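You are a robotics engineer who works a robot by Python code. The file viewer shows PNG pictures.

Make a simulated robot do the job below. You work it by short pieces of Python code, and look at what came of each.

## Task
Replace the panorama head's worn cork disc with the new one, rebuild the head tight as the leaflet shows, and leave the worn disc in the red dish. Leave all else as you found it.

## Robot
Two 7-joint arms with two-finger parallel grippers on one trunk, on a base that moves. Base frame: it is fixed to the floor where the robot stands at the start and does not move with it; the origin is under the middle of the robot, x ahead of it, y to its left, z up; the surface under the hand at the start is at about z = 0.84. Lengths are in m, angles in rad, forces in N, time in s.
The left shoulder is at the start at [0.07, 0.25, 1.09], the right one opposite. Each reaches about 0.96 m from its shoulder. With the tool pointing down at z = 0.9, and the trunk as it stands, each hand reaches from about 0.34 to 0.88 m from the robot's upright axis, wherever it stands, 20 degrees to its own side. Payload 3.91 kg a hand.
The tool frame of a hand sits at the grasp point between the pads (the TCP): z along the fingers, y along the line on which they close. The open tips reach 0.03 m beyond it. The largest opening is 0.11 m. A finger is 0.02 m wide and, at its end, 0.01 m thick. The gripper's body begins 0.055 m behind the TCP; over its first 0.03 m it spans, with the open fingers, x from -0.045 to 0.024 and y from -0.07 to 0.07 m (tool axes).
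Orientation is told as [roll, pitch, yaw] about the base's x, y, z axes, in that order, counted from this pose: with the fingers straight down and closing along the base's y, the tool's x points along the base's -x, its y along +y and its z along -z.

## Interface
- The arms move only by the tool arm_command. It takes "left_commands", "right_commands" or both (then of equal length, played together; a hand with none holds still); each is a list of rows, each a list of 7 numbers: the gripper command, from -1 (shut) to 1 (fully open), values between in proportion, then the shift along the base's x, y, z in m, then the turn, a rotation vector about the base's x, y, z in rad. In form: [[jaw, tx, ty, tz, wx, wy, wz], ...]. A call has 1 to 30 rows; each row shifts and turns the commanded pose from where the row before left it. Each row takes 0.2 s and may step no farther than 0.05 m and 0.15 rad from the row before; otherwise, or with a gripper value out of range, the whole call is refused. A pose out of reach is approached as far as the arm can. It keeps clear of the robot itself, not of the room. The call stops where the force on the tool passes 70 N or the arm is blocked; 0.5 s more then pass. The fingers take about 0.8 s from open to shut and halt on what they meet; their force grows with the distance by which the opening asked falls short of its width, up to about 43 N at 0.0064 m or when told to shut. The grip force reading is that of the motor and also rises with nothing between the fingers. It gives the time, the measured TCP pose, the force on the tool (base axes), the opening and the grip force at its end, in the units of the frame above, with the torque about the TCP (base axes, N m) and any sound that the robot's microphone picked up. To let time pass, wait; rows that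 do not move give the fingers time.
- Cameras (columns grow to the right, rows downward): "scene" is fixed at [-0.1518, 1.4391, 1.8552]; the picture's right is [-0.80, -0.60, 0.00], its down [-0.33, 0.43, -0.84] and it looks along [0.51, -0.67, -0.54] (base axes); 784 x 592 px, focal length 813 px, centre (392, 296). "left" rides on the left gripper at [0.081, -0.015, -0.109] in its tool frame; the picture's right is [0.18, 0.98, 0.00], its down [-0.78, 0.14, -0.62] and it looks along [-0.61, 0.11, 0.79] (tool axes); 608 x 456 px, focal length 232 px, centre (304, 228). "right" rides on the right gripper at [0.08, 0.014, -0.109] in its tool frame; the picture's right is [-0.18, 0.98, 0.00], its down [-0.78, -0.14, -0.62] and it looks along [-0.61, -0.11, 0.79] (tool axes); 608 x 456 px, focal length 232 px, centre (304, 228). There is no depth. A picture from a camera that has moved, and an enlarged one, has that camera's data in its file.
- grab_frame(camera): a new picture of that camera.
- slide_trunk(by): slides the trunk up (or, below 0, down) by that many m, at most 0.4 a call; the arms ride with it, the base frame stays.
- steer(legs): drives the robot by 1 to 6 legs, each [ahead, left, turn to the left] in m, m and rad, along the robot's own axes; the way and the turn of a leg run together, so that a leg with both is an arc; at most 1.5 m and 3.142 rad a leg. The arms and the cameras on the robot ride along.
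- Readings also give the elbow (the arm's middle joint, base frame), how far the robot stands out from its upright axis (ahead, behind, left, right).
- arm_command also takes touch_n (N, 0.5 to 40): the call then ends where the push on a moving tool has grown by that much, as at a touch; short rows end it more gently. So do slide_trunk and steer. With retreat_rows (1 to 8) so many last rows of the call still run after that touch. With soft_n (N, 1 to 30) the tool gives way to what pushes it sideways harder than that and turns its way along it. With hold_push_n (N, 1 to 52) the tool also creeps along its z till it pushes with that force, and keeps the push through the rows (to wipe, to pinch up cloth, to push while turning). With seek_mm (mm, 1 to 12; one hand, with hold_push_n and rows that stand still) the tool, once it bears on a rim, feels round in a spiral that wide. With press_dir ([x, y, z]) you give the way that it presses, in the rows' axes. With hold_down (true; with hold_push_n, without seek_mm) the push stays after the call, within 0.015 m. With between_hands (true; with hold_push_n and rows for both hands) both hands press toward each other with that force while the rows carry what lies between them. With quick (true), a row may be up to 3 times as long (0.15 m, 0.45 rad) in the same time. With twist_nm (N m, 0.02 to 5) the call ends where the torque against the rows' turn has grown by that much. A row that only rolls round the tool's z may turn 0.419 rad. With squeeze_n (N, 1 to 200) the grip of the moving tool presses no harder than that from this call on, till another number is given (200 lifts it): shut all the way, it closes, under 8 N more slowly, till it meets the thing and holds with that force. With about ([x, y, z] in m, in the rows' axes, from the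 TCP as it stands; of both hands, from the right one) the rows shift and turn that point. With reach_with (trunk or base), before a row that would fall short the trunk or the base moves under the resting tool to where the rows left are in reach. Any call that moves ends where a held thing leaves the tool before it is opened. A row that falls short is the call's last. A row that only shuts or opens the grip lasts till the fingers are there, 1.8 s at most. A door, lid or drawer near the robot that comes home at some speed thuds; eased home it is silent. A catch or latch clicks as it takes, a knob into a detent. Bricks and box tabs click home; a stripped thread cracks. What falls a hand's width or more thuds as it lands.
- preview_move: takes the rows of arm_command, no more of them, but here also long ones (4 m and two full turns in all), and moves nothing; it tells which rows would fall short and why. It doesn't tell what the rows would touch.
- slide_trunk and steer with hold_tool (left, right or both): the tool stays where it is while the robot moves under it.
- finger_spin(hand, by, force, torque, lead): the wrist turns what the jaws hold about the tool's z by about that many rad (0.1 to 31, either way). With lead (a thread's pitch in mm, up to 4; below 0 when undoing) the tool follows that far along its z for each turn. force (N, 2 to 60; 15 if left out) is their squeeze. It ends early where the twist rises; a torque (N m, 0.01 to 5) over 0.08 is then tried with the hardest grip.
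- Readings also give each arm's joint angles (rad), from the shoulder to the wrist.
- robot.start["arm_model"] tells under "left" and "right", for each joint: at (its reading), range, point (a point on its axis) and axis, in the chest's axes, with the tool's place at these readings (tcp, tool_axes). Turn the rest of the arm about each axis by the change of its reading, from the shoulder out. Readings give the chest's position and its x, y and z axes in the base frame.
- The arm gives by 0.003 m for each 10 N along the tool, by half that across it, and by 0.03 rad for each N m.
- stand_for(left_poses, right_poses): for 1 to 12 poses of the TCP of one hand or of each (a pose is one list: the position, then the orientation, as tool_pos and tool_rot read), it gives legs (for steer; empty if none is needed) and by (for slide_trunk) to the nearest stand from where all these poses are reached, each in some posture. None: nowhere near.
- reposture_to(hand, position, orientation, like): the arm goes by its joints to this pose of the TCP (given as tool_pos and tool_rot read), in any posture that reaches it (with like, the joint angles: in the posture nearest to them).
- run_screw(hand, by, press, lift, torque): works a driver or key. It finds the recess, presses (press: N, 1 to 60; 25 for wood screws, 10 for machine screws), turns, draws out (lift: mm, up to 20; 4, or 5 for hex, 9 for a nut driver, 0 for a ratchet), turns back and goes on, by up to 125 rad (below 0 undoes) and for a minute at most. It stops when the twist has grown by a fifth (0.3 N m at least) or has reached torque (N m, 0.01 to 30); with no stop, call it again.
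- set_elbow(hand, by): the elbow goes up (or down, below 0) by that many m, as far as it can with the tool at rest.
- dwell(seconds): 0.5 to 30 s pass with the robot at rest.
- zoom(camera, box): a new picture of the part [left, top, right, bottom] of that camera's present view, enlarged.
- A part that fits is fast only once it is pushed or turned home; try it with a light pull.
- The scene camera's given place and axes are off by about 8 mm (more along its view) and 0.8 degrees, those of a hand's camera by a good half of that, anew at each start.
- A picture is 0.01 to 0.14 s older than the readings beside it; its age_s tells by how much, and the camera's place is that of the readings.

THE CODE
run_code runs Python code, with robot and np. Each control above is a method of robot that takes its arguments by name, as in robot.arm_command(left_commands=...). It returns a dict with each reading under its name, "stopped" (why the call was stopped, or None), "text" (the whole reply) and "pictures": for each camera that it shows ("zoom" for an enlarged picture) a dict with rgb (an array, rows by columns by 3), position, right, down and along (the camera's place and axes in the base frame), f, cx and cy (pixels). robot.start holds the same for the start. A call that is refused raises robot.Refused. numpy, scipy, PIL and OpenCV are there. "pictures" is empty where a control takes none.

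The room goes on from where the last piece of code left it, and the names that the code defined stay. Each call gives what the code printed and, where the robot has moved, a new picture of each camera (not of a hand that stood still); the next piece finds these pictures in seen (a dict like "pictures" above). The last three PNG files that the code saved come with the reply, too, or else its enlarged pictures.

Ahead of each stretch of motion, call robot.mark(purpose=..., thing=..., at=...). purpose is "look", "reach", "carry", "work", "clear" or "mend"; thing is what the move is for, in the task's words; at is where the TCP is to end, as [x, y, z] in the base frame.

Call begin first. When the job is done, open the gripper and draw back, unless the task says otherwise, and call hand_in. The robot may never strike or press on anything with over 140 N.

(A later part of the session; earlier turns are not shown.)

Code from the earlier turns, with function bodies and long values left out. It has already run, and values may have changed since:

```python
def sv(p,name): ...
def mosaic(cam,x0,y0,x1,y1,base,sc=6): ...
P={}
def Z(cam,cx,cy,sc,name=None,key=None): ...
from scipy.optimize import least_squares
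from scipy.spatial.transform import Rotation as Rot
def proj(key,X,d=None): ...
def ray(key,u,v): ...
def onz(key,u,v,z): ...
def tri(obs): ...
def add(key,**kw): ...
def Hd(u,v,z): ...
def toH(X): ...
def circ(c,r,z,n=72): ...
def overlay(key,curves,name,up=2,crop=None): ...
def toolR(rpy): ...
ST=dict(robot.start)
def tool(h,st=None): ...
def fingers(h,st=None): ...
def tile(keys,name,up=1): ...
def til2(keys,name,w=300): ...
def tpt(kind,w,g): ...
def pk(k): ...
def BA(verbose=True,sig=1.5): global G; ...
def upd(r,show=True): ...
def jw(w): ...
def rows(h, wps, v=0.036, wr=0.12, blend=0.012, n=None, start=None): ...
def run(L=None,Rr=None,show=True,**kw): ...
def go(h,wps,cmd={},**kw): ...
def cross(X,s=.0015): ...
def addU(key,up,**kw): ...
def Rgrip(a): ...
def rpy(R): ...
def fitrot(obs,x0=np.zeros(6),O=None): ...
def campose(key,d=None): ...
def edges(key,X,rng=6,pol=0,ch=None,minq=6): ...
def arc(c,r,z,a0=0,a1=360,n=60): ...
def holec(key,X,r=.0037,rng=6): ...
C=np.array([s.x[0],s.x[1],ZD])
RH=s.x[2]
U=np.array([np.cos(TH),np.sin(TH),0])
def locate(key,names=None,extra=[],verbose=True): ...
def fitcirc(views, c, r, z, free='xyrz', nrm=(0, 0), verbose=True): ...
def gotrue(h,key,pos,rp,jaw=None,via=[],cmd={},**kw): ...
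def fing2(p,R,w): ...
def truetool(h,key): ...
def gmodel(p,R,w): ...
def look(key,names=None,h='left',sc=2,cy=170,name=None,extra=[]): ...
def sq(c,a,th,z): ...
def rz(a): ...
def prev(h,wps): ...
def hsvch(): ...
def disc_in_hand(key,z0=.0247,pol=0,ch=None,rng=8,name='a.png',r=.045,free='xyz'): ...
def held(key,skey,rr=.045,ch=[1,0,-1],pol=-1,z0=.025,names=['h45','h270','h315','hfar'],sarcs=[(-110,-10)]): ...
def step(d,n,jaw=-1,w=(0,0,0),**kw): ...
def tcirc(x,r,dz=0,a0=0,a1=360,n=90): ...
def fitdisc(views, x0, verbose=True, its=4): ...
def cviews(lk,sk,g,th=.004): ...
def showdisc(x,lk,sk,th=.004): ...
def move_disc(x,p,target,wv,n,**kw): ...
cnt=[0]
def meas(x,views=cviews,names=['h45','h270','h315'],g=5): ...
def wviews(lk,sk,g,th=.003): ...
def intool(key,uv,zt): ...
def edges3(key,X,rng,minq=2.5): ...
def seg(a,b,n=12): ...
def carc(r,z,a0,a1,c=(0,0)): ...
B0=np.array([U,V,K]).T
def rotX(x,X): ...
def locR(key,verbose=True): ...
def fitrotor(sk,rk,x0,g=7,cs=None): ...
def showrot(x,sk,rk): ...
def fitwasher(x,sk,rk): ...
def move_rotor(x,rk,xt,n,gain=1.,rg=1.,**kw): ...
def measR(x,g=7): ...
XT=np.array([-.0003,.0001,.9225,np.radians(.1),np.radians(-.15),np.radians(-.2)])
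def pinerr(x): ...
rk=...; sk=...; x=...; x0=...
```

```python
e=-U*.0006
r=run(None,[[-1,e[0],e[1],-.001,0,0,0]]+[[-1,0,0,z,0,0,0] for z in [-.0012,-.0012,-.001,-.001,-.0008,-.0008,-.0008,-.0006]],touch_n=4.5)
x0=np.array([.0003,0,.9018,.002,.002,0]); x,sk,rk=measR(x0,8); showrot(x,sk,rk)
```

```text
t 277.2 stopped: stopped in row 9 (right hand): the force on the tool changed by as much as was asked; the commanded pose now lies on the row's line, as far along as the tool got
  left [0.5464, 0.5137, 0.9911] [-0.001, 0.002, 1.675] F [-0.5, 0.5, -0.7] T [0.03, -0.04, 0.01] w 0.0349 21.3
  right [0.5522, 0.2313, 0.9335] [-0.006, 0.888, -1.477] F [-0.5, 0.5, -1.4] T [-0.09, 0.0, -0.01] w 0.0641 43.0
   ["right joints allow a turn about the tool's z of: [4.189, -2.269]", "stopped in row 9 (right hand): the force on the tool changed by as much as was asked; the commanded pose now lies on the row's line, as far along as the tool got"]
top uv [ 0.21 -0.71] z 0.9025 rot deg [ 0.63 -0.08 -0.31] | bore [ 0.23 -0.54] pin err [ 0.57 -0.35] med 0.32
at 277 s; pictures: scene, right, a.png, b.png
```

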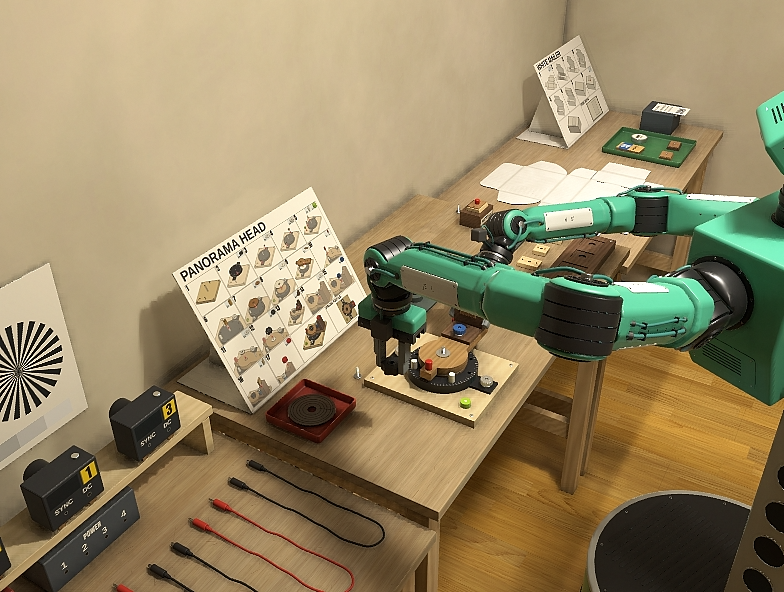

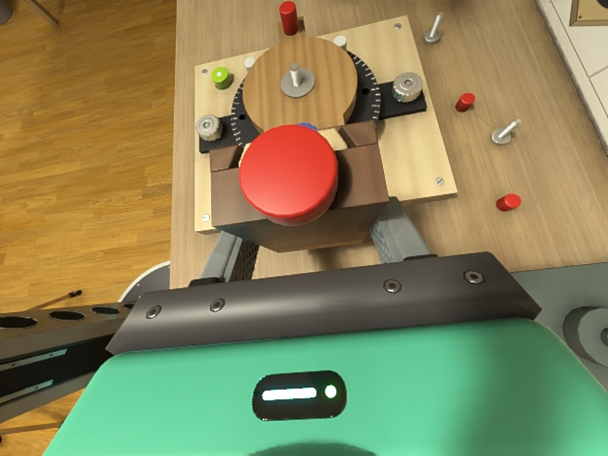

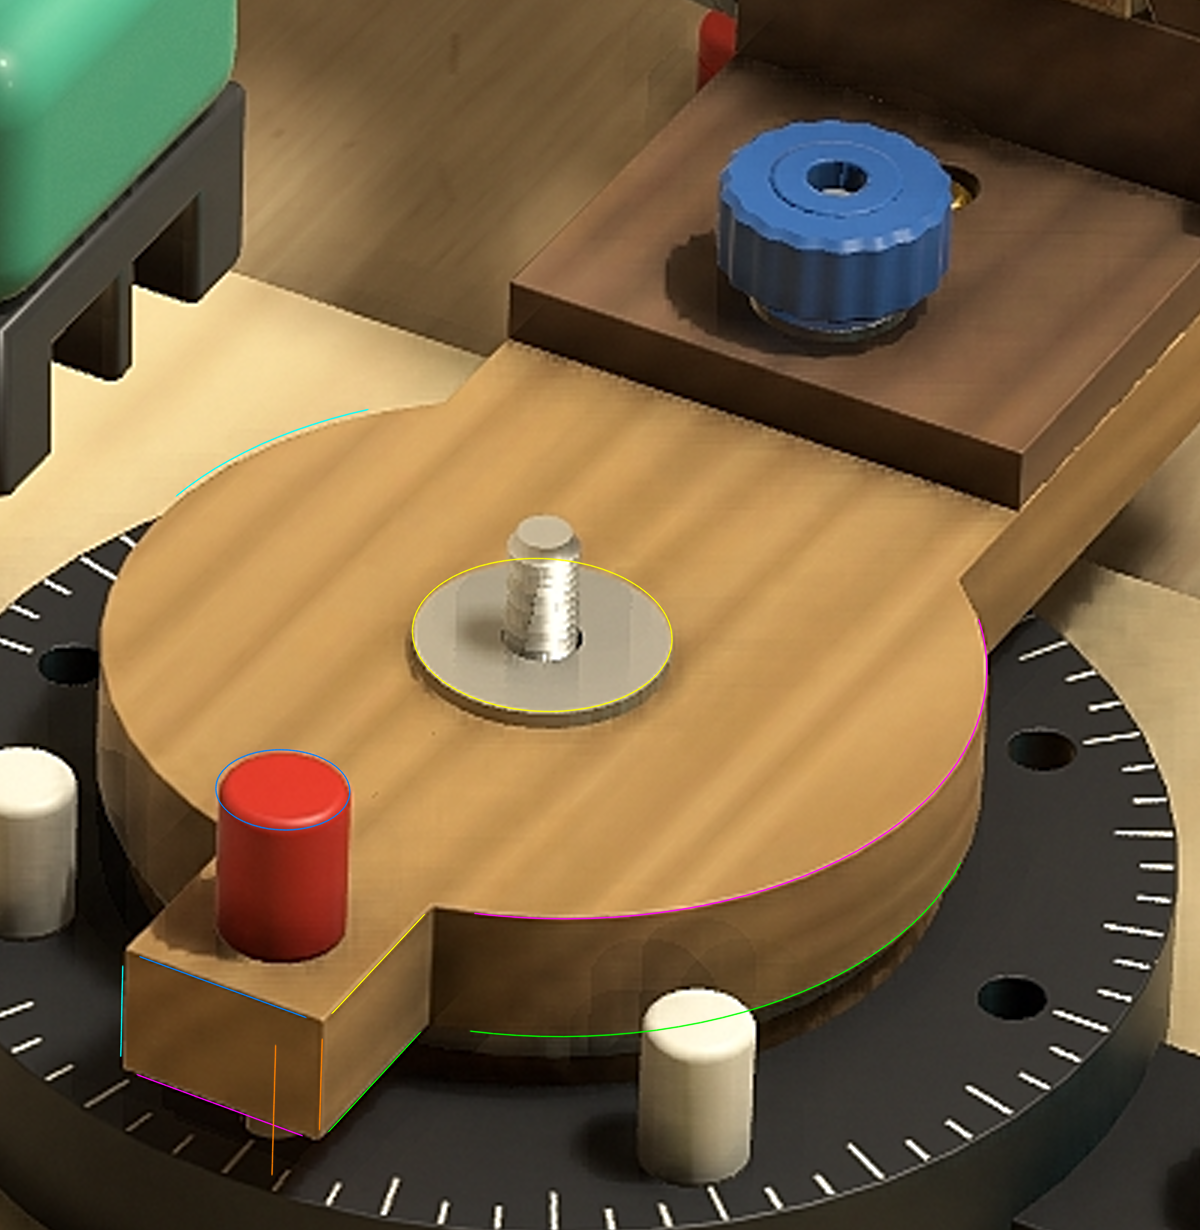

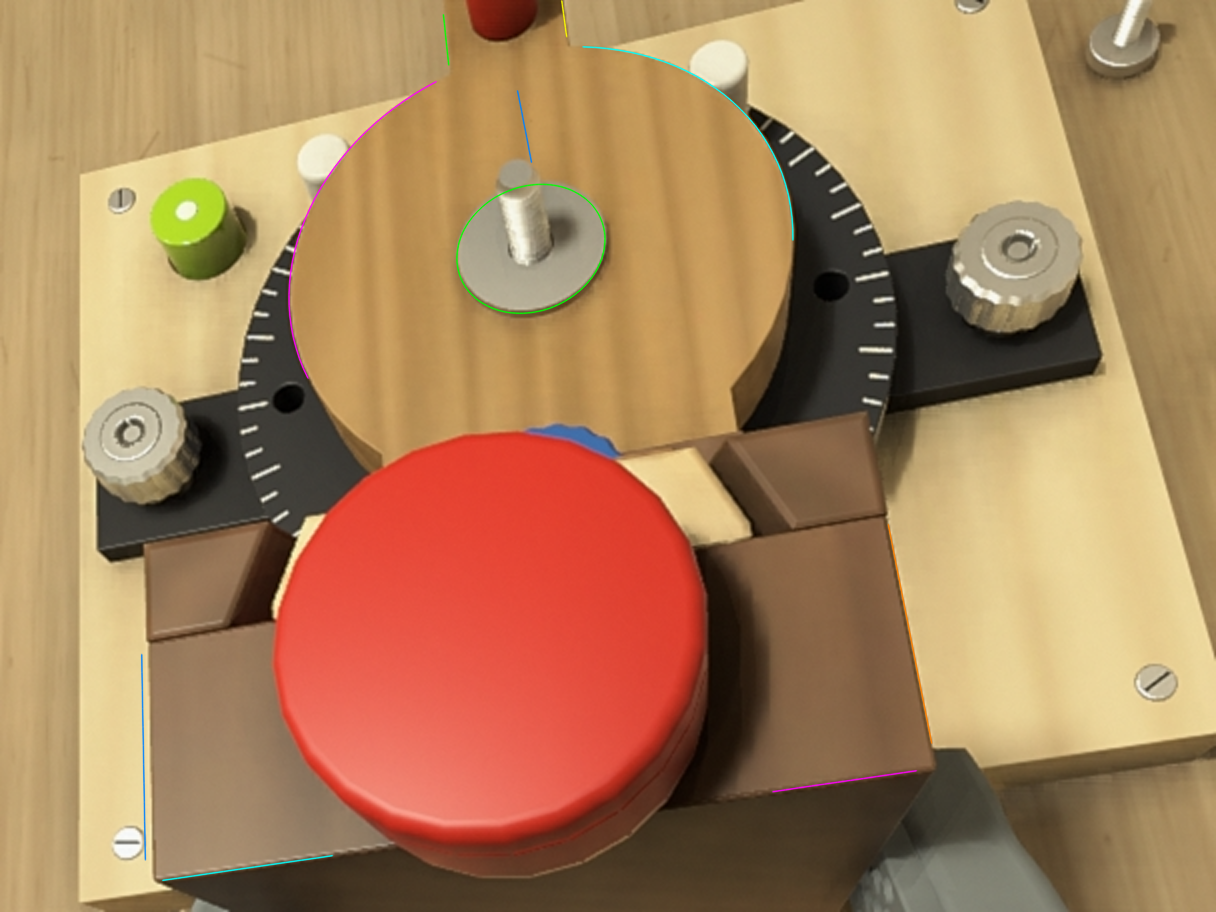

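```python
Z('left',297,195,4,None,'l_kn3'); p,R_=truetool('left','l_kn3')
ring=fitcirc([('l_kn3',0,357,0,6)],p+R_@[.0007,0,.0145],.0078,(p+R_@[.0007,0,.0145])[2],free='xyr')
offk=(ring[:3]-p)@R_; print(offk)
tg=np.r_[C[:2],.9425]-toolR([0,0,1.674])@offk
robot.mark(purpose='carry',thing='star knob: onto the stud',at=[tg[0],tg[1],.944])
r=gotrue('left','l_kn3',tg,[0,0,1.674],-1,via=[([tg[0],tg[1]+.008,.982],None,None)],v=.024,blend=.008)
p,R_=look('l_kn4',['h45','h315','hfar','hnear'],name='a.png'); Z('scene',445,345,6,'b.png','s_kn4'); Z('right',298,72,6,'c.png','r_kn4')
print(toH(p+R_@offk))
```

```text
circ [0.5471 0.5147 0.9762 0.0082 0.     0.    ] uv mm [ 22.79 154.9 ] med 0.14 n 107
[ 0.00153515 -0.00029265  0.01450065]
t 279.6 stopped: None
  left [0.5382, 0.3578, 0.9573] [-0.003, 0.002, 1.675] F [0.0, -0.5, 0.1] T [0.07, 0.02, -0.01] w 0.0349 21.5
  right [0.5519, 0.2318, 0.9333] [-0.007, 0.891, -1.476] F [0.5, 0.0, 0.1] T [0.11, -0.04, 0.03] w 0.0641 42.4
   ["left joints allow a turn about the tool's z of: [5.411, -1.047]"]
l_kn4 fix [1.1 0.1 1.  0.4 0.4 1.6] {'h45': [0.1, 0.1], 'h315': [-0.2, -0.1], 'hfar': [0.2, -0.0], 'hnear': [-0.1, -0.0]}
l_kn4 TCP [0.538 0.358 0.958] [-5.0000e-04  1.5000e-03  1.6703e+00] tip uvz [-1.50e+00 -3.00e-01  9.28e+02]
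[-0.00122584 -0.00176332  0.94347735]
at 280 s; pictures: scene, left, a.png, b.png, c.png
```

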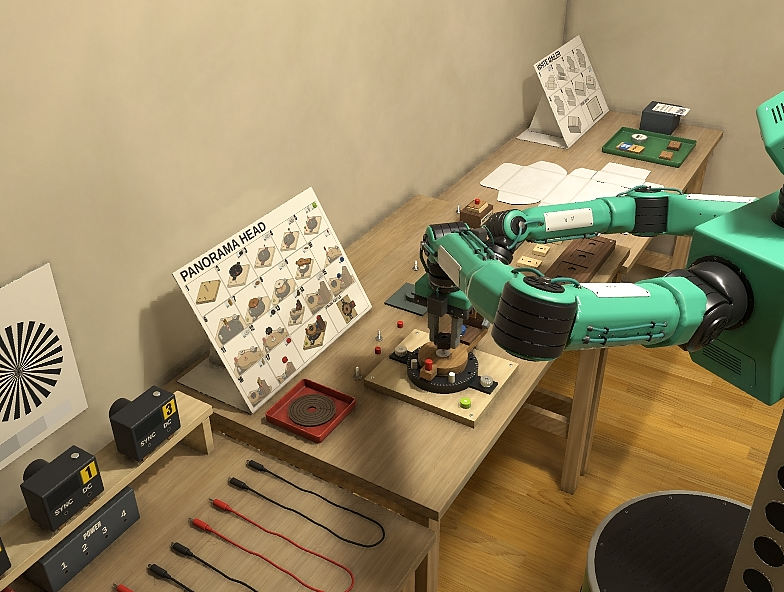

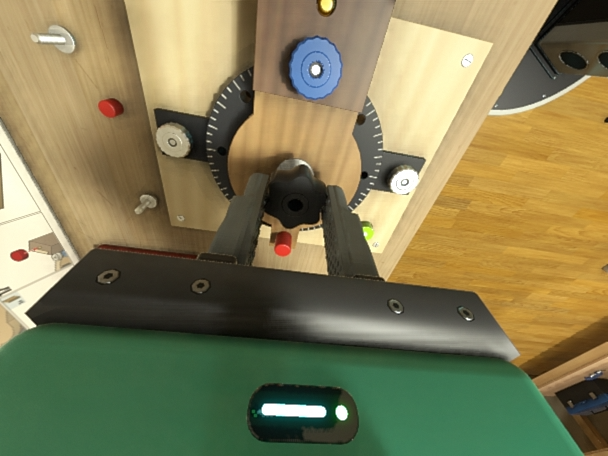

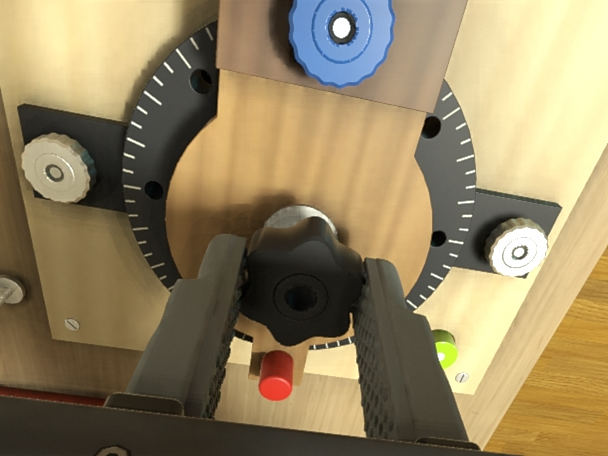

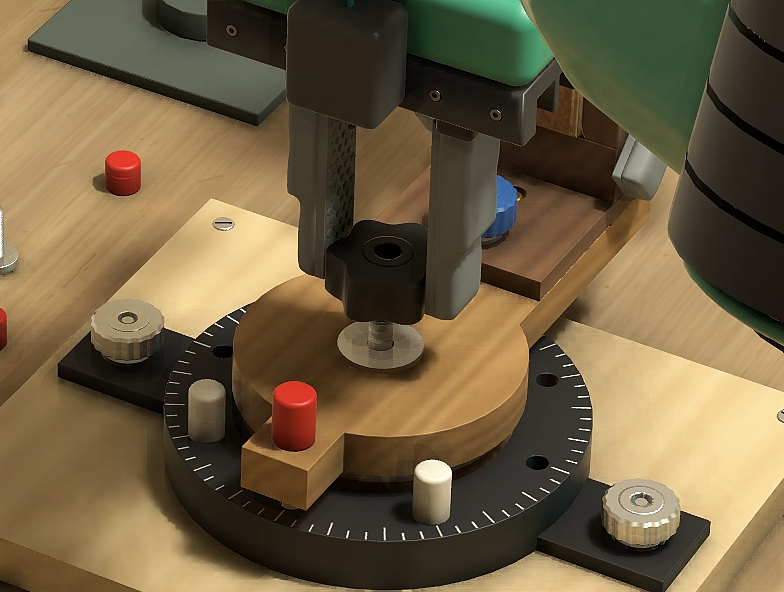

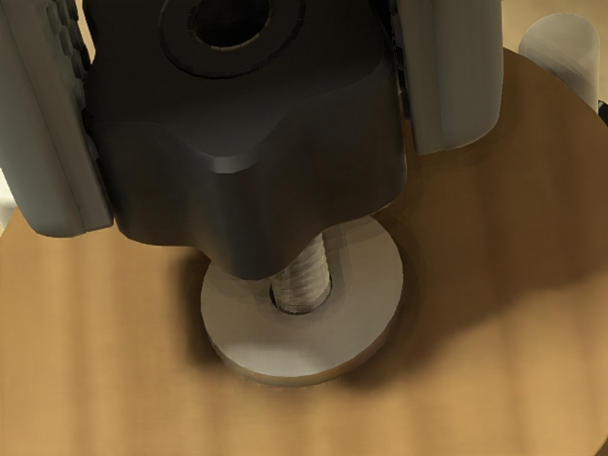

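```python
def knobpos(c0):
    cnt[0]+=1; lk,sk,lz=f'l_m{cnt[0]}',f's_m{cnt[0]}',f'l_z{cnt[0]}'
    Z('left',297,170,2,None,lk); locate(lk,['h45','h315','hfar','hnear'],verbose=False); Z('left',297,195,4,None,lz); Z('scene',445,345,6,None,sk)
    p,R_=truetool('left',lk); c=p+R_@offk
    k=fitcirc([(lz,0,357,0,4),(sk,0,357,0,3)],c,.0082,c[2],free='xyz'); print('  model',(toH(c)*1000).round(1),np.degrees(rpy(R_)).round(2))
    return k[:3],lk,sk,lz
k,lk,sk,lz=knobpos(None); print(toH(tri([('l_kn4',301,296),('s_kn4',387,250)])))
d=np.r_[(C[:2]-k[:2])*.85,.9398-k[2]]
r=step(d,3,show=False); print(r['left_force'])
k,lk,sk,lz=knobpos(None)
overlay(sk,[circ(k,.0082,k[2]),circ(C,.0028,.9185)],'a.png',up=3,crop=[280,180,500,400])
```

```text
circ [0.5384 0.3565 0.9434 0.0082 0.     0.    ] uv mm [-1.26 -1.67] med 0.31 n 164
  model [ -1.2  -1.8 943.5] [-3.00e-02  8.00e-02  9.57e+01]
[-1.32233950e-03 -8.08188461e-04  9.41184399e-01]
[0.2, -2.0, -0.5]
circ [0.5395 0.3577 0.939  0.0082 0.     0.    ] uv mm [-0.06 -0.65] med 0.34 n 174
  model [-0.000e+00 -7.000e-01  9.391e+02] [3.000e-02 2.800e-01 9.566e+01]
at 281 s; pictures: scene, left, a.png
```

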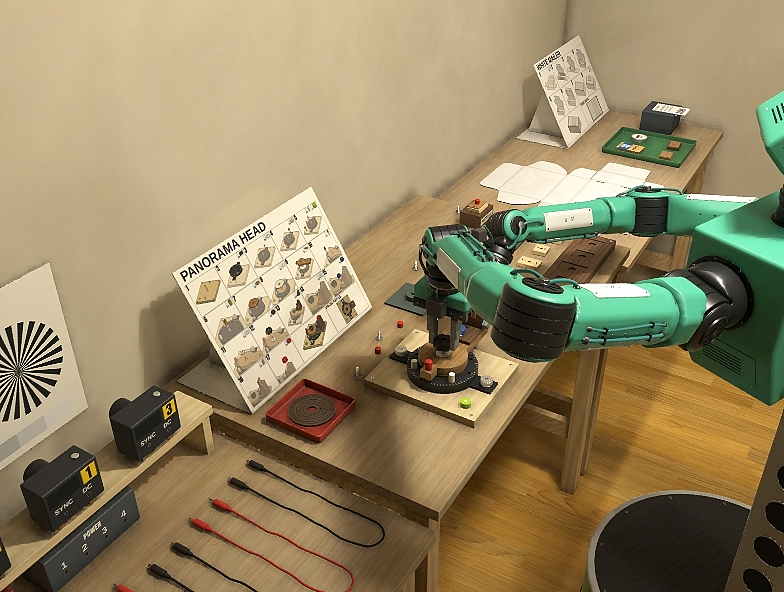

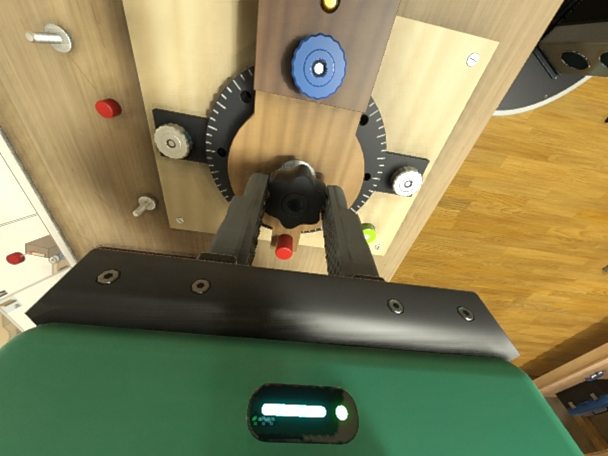

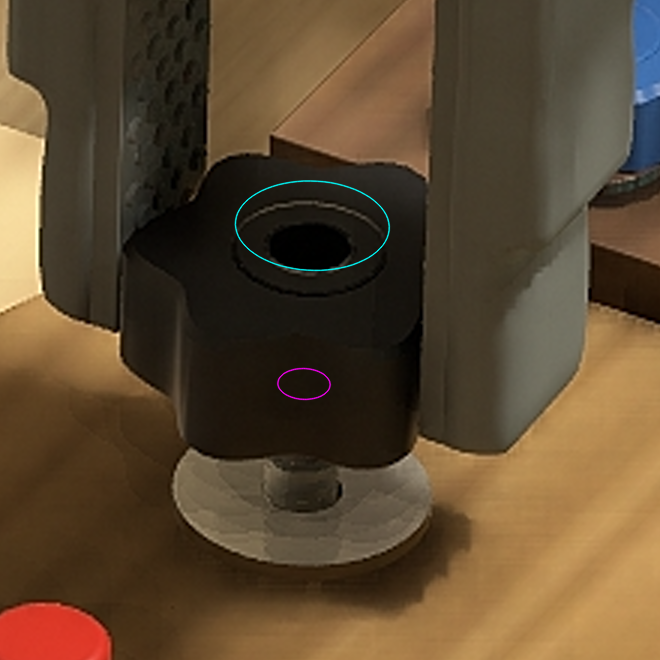

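```python
q=proj(lz,k); kk=tri([(lz,*q),(sk,383.3,262.3)]); print((toH(kk)*1000).round(2))
p,R_=truetool('left',lk); offk=(kk-p)@R_; print(offk)
e=(C[:2]-kk[:2])*.6
r=run([[-1,e[0],e[1],-.001,0,0,0]]+[[-1,0,0,-.0012,0,0,0]]*9,touch_n=5)
k,lk,sk,lz=knobpos(None)
overlay(sk,[circ(k,.0082,k[2]),circ(C,.0028,.9185)],'a.png',up=3,crop=[280,180,500,400]); sv(P[lz],'b.png')
```

```text
[-4.2000e-01  5.5000e-01  9.3696e+02]
[2.50567787e-04 7.21771378e-05 1.66267708e-02]
t 282.8 stopped: stopped in row 8 (left hand): the force on the tool changed by as much as was asked; the commanded pose now lies on the row's line, as far along as the tool got
  left [0.539, 0.358, 0.9467] [-0.004, 0.002, 1.672] F [-0.2, -3.8, 1.1] T [-0.12, -0.01, 0.02] w 0.0348 25.3
  right [0.5518, 0.2312, 0.9335] [-0.01, 0.889, -1.479] F [-0.1, 0.0, -2.7] T [0.02, -0.06, -0.03] w 0.0641 42.6
   ["left joints allow a turn about the tool's z of: [5.411, -1.047]", "stopped in row 8 (left hand): the force on the tool changed by as much as was asked; the commanded pose now lies on the row's line, as far along as the tool got"]
circ [0.5396 0.3581 0.9288 0.0082 0.     0.    ] uv mm [-0.01 -0.25] med 0.72 n 222
  model [-1.000e-01  0.000e+00  9.287e+02] [-0.18  0.11 95.65]
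at 283 s; pictures: scene, left, a.png, b.png
```

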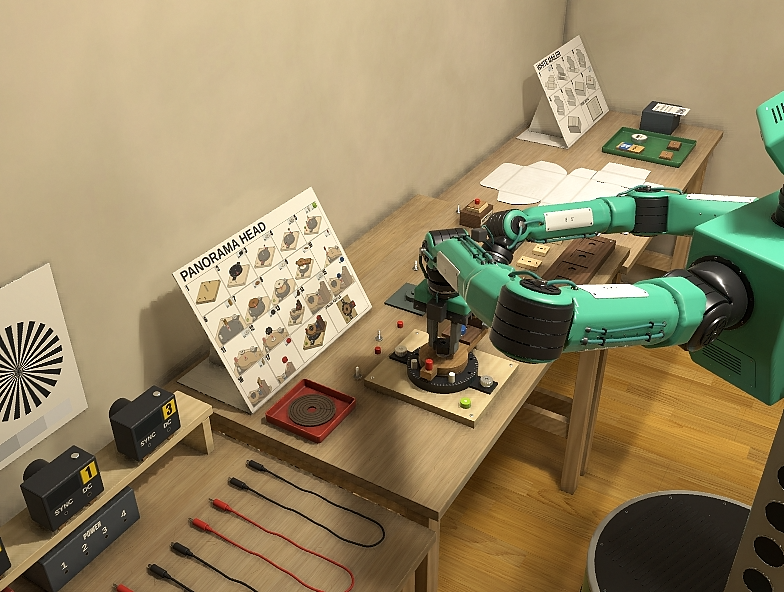

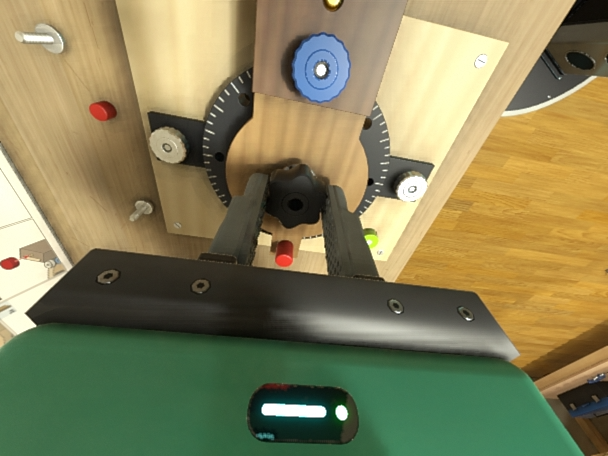

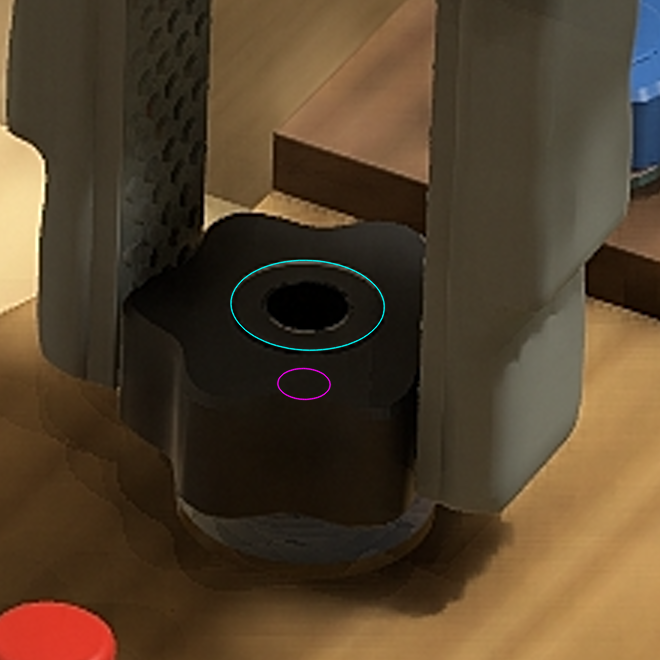

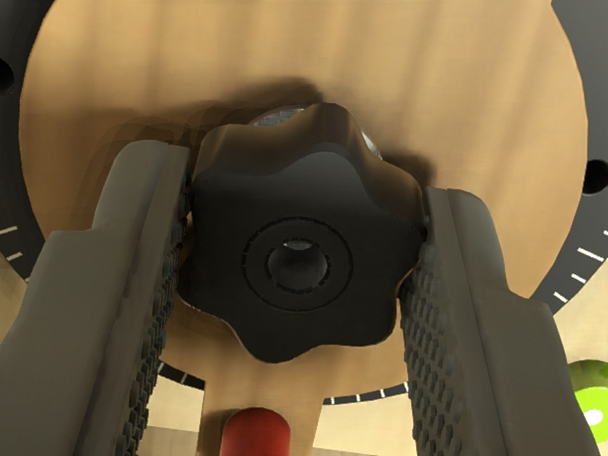

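```python
robot.mark(purpose='work',thing='star knob: screw it on',at=[C[0],C[1],.941])
r=run([[-1,0,-.0005,-.0002,0,0,0]],show=False); print(r['left_force'])
r=upd(robot.finger_spin(hand='left',by=14.66,force=15,lead=1.25))
Z('left',297,195,4,'a.png','l_t1'); Z('scene',445,345,6,'b.png','s_t1')
```

```text
[-0.3, -2.7, 0.5]
t 332.3 stopped: None
  left [0.5391, 0.3583, 0.9432] [0.004, -0.009, -0.439] F [-0.6, 1.2, -0.2] T [-0.02, 0.0, -0.02] w 0.0542 0.0
  right [0.5523, 0.2315, 0.9333] [-0.009, 0.89, -1.477] F [0.0, -0.4, -3.3] T [-0.12, -0.04, 0.01] w 0.0641 42.7
   ['fingers rolled: 14.661', 'strokes: 6']
at 332 s; pictures: scene, left, a.png, b.png
```

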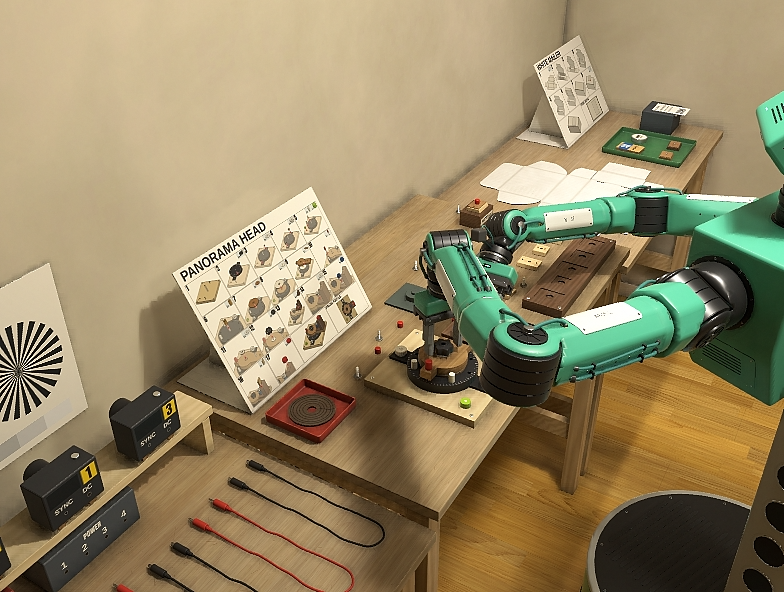

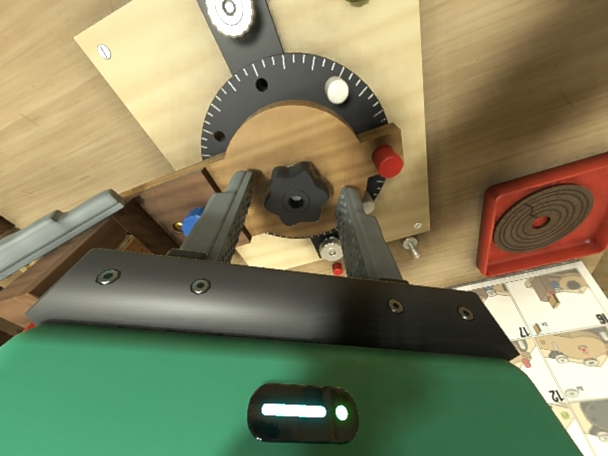

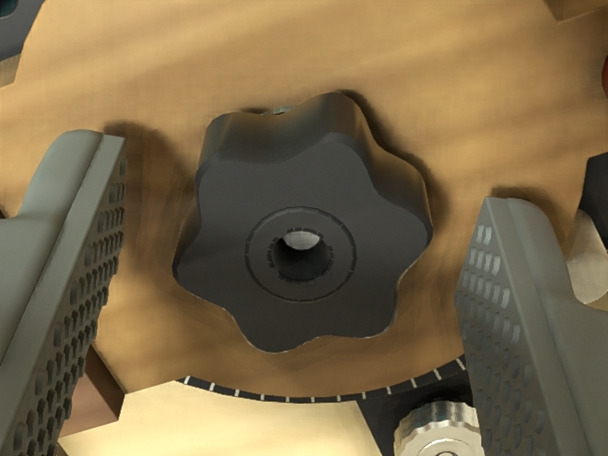

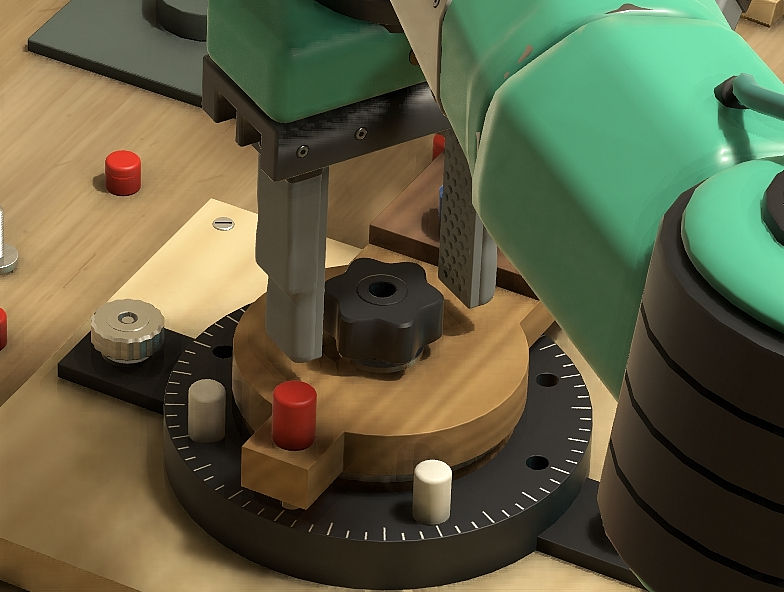

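```python
r=upd(robot.finger_spin(hand='left',by=14.66,force=15,lead=1.25))
Z('left',297,195,4,'a.png','l_t2'); Z('scene',445,345,6,'b.png','s_t2')
```

```text
t 395.5 stopped: it turns too hard, or the strokes slip, at about 0.44 N m
  left [0.5393, 0.3575, 0.9403] [0.003, -0.007, -0.707] F [0.2, 0.2, 0.2] T [0.01, -0.02, 0.0] w 0.054 0.2
  right [0.5521, 0.2301, 0.9345] [-0.002, 0.884, -1.474] F [0.5, 1.8, 3.0] T [-0.35, -0.19, -0.07] w 0.0641 42.7
   ['fingers rolled: 11.781', 'strokes: 8', 'stopped: it turns too hard, or the strokes slip, at about 0.44 N m']
at 396 s; pictures: scene, left, a.png, b.png
```

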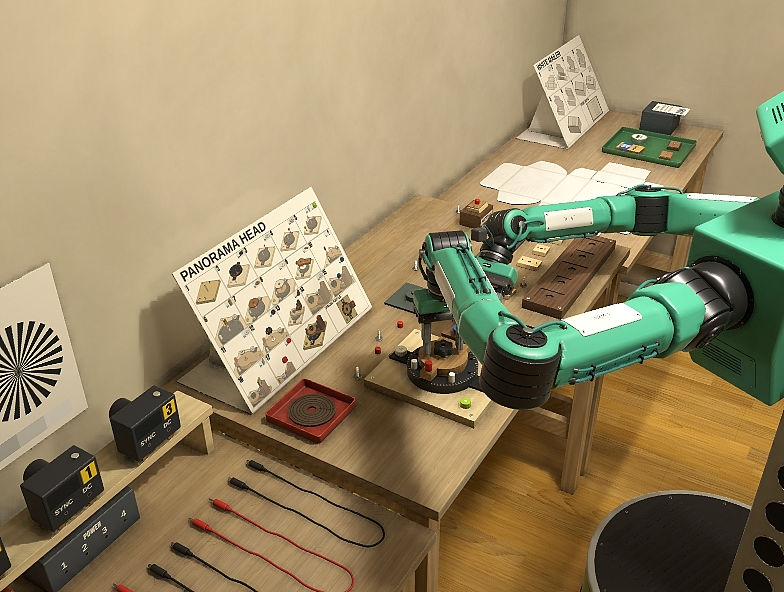

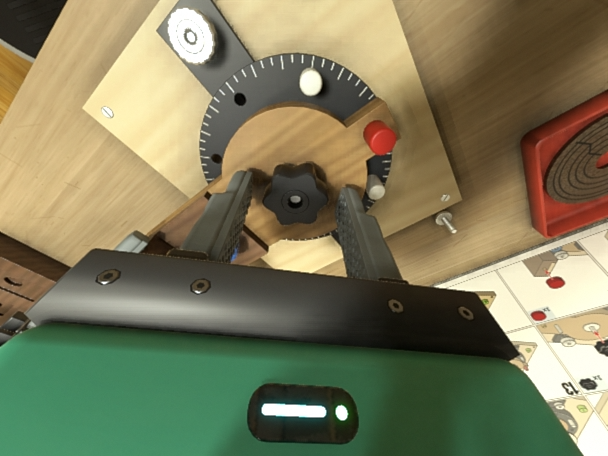

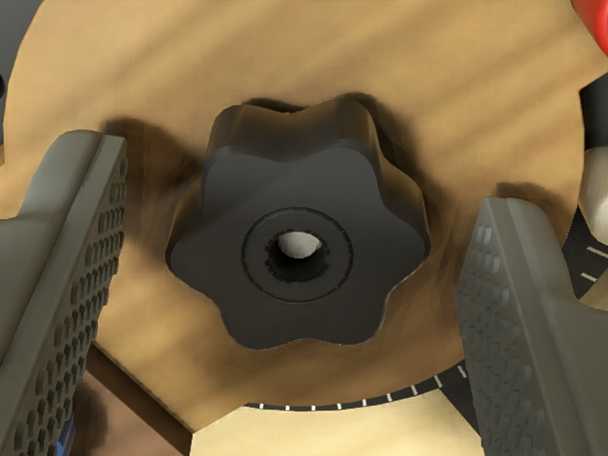

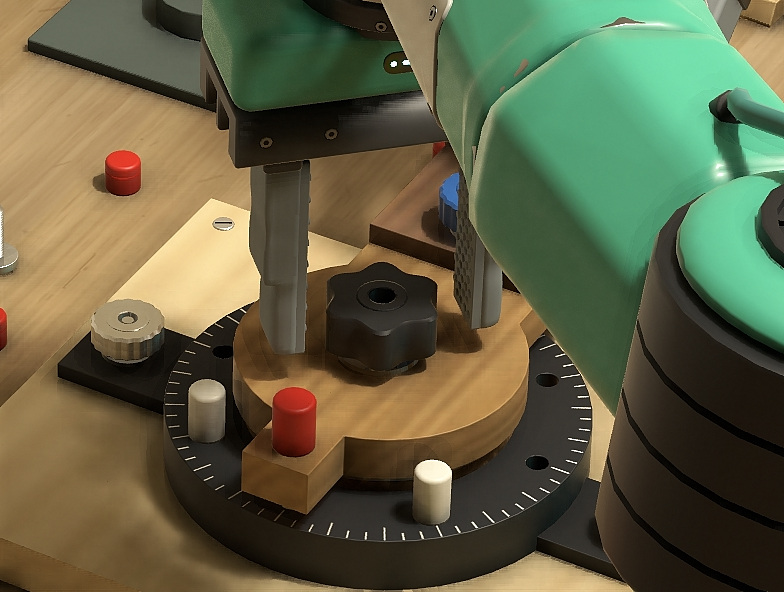

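```python
p,R_,_=tool('right')
tg=p-R_[:,2]*.10+np.array([0,-.03,.03])
robot.mark(purpose='clear',thing="rotor's upright",at=list(tg))
r=run(None,[[jw(.072),0,0,0,0,0,0],[jw(.085),0,0,0,0,0,0]],show=False)
r=go('right',[(p-R_[:,2]*.06,None,jw(.1)),(tg,None,1.)],v=.024)
Z('left',297,195,4,'a.png','l_t3'); Z('scene',445,345,6,'b.png','s_t3'); Z('right',310,120,2,'c.png','r_t3')
```

```text
t 399.9 stopped: None
  left [0.5395, 0.3575, 0.9403] [0.003, -0.007, -0.707] F [0.2, -0.2, -0.3] T [-0.01, 0.05, 0.04] w 0.054 0.1
  right [0.5603, 0.1223, 1.0276] [-0.003, 0.887, -1.476] F [-0.4, 0.8, 0.3] T [-0.02, 0.0, -0.01] w 0.1099 0.1
   ["right joints allow a turn about the tool's z of: [4.712, -2.269]"]
at 400 s; pictures: scene, right, a.png, b.png, c.png
```

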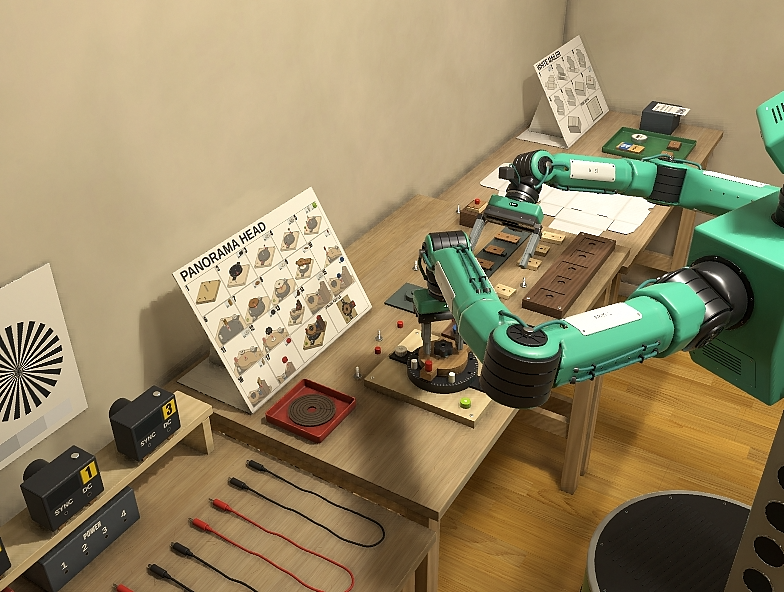

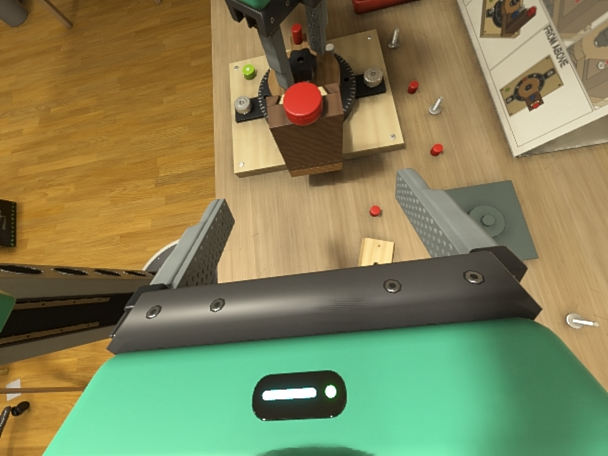

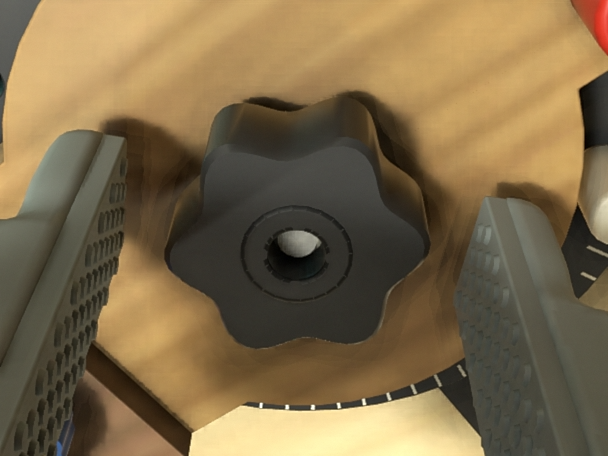

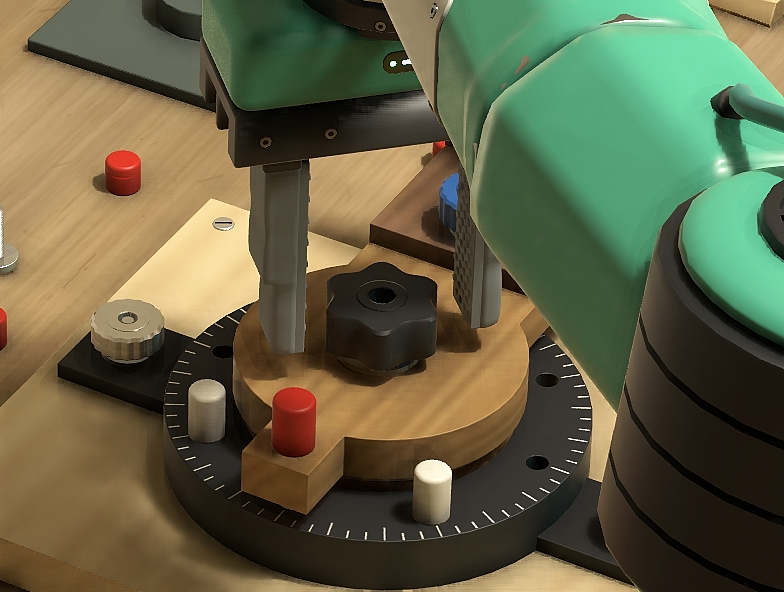

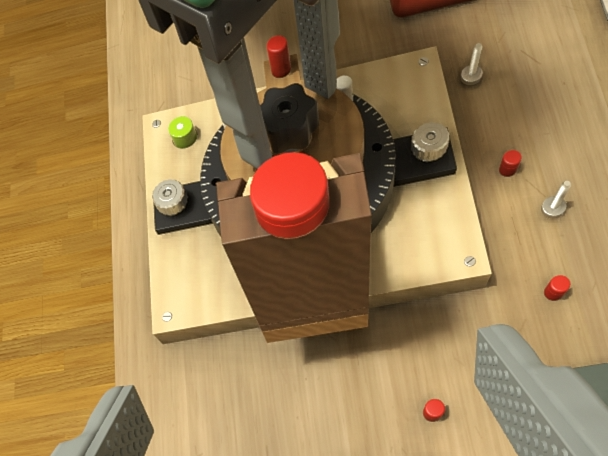

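```python
kc=onz('l_t3',297,253,.9232)
an=np.array([np.arctan2(*(onz('l_t3',u,v,.9232)-kc)[[1,0]]) for u,v in [(361,150),(428,247),(370,338),(242,344),(166,255),(222,151)]])
a6=np.angle(np.exp(6j*an).mean())/6; print(kc,np.degrees(an).round(1),np.degrees(a6))
y0=ST['left_tool_rot'][2]; yw=a6+np.round((y0-a6)/(np.pi/3))*np.pi/3; print(y0,yw)
p,R_=truetool('left','l_t3'); e=(kc-(p+R_@[.0007,0,.016]))[:2]; print(e)
robot.mark(purpose='work',thing='star knob: check that it is tight',at=[C[0],C[1],.939])
dw=yw-y0; n=int(abs(dw)/.12)+1
r=run([[jw(.05-.008*(i+1)/n),e[0]/n,e[1]/n,-.001/n,0,0,dw/n] for i in range(n)]+[[-1,0,0,0,0,0,0]],squeeze_n=200)
Z('left',297,195,4,'a.png','l_t4')
```

```text
[0.53852322 0.35742134 0.9232    ] [ 120.7   62.4    5.   -58.7 -119.6 -179.2] 1.7540568882893446
-0.707 -1.0165834832286622
[-0.00137892  0.0005852 ]
t 401.3 stopped: None
  left [0.5394, 0.3589, 0.9402] [0.006, -0.008, -1.016] F [1.5, -1.5, -0.1] T [0.1, -0.03, -0.04] w 0.0346 42.7
  right [0.5605, 0.1223, 1.0274] [-0.005, 0.887, -1.476] F [-0.3, -0.3, -1.0] T [-0.04, 0.02, -0.02] w 0.1099 0.0
   ["left joints allow a turn about the tool's z of: [2.618, -3.316]"]
at 401 s; pictures: scene, left, a.png
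```

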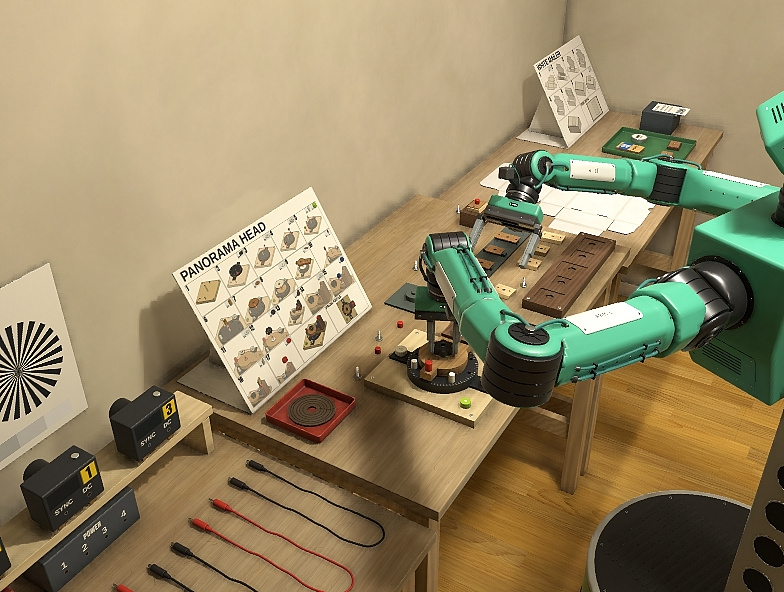

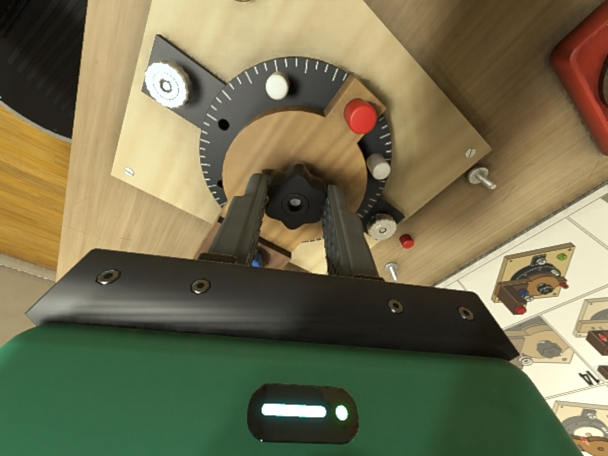

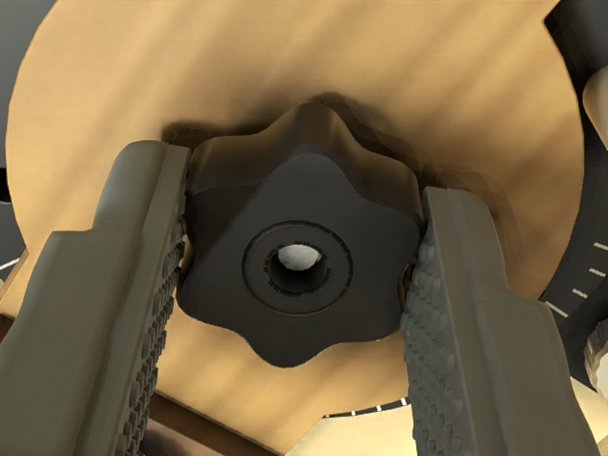

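```python
for i in range(12):
    r=run([[-1,0,0,0,0,0,-.015]],show=False)
    print(r['left_tool_rot'][2],r['left_wrist_torque'][2],r['left_force'],r['left_grip_width'],[l for l in r['text'].split('\n') if 'sound' in l or 'heard' in l])
    if r['left_wrist_torque'][2]>.42: break
Z('left',297,195,4,'a.png','l_t5')
```

```text
-1.018 0.23 [2.1, 1.3, 0.7] 0.0346 []
-1.032 0.41 [2.6, -0.1, 0.5] 0.0346 []
-1.046 0.44 [1.1, 1.7, 1.0] 0.0346 []
at 403 s; pictures: scene, a.png
```

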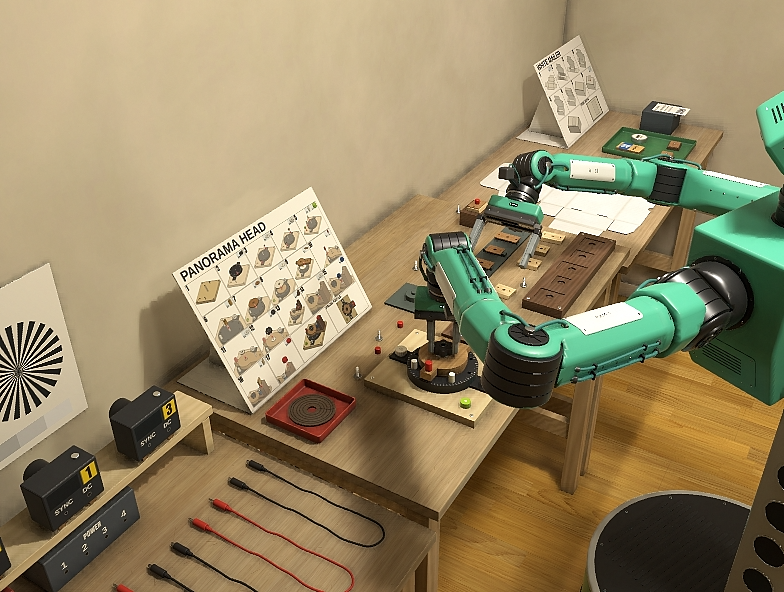

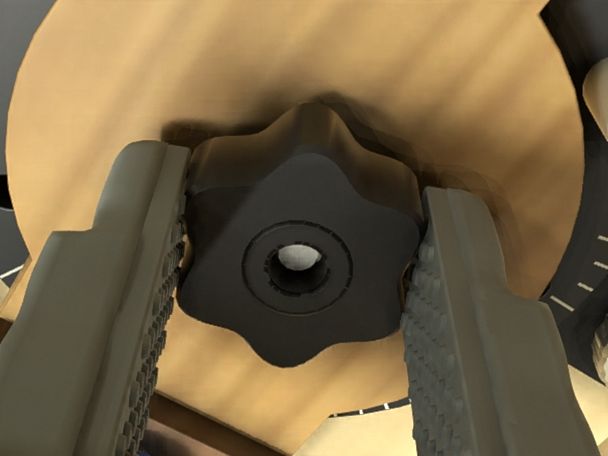

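```python
p,_,_=tool('left')
robot.mark(purpose='clear',thing='star knob',at=[.47,.43,1.1])
r=run([[jw(.045),0,0,0,0,0,.008],[jw(.058),0,0,.002,0,0,0]],show=False)
r=go('left',[([p[0],p[1],1.01],None,jw(.07)),([.50,.40,1.13],[0,0,-.6],1.)],v=.03)
Z('scene',445,355,6,'a.png','s_end'); Z('scene',340,395,4,'b.png','s_end2'); Z('left',297,170,2,'c.png','l_end')
```

```text
t 405.5 stopped: None
  left [0.4991, 0.4001, 1.1299] [0.004, -0.006, -0.594] F [-0.4, 0.2, -0.3] T [-0.02, -0.03, -0.01] w 0.1076 0.1
  right [0.5602, 0.1226, 1.0275] [-0.003, 0.887, -1.476] F [0.3, -1.1, 0.4] T [-0.02, -0.05, -0.04] w 0.1099 0.0
   ["left joints allow a turn about the tool's z of: [2.967, -3.316]"]
at 406 s; pictures: scene, left, a.png, b.png, c.png
```

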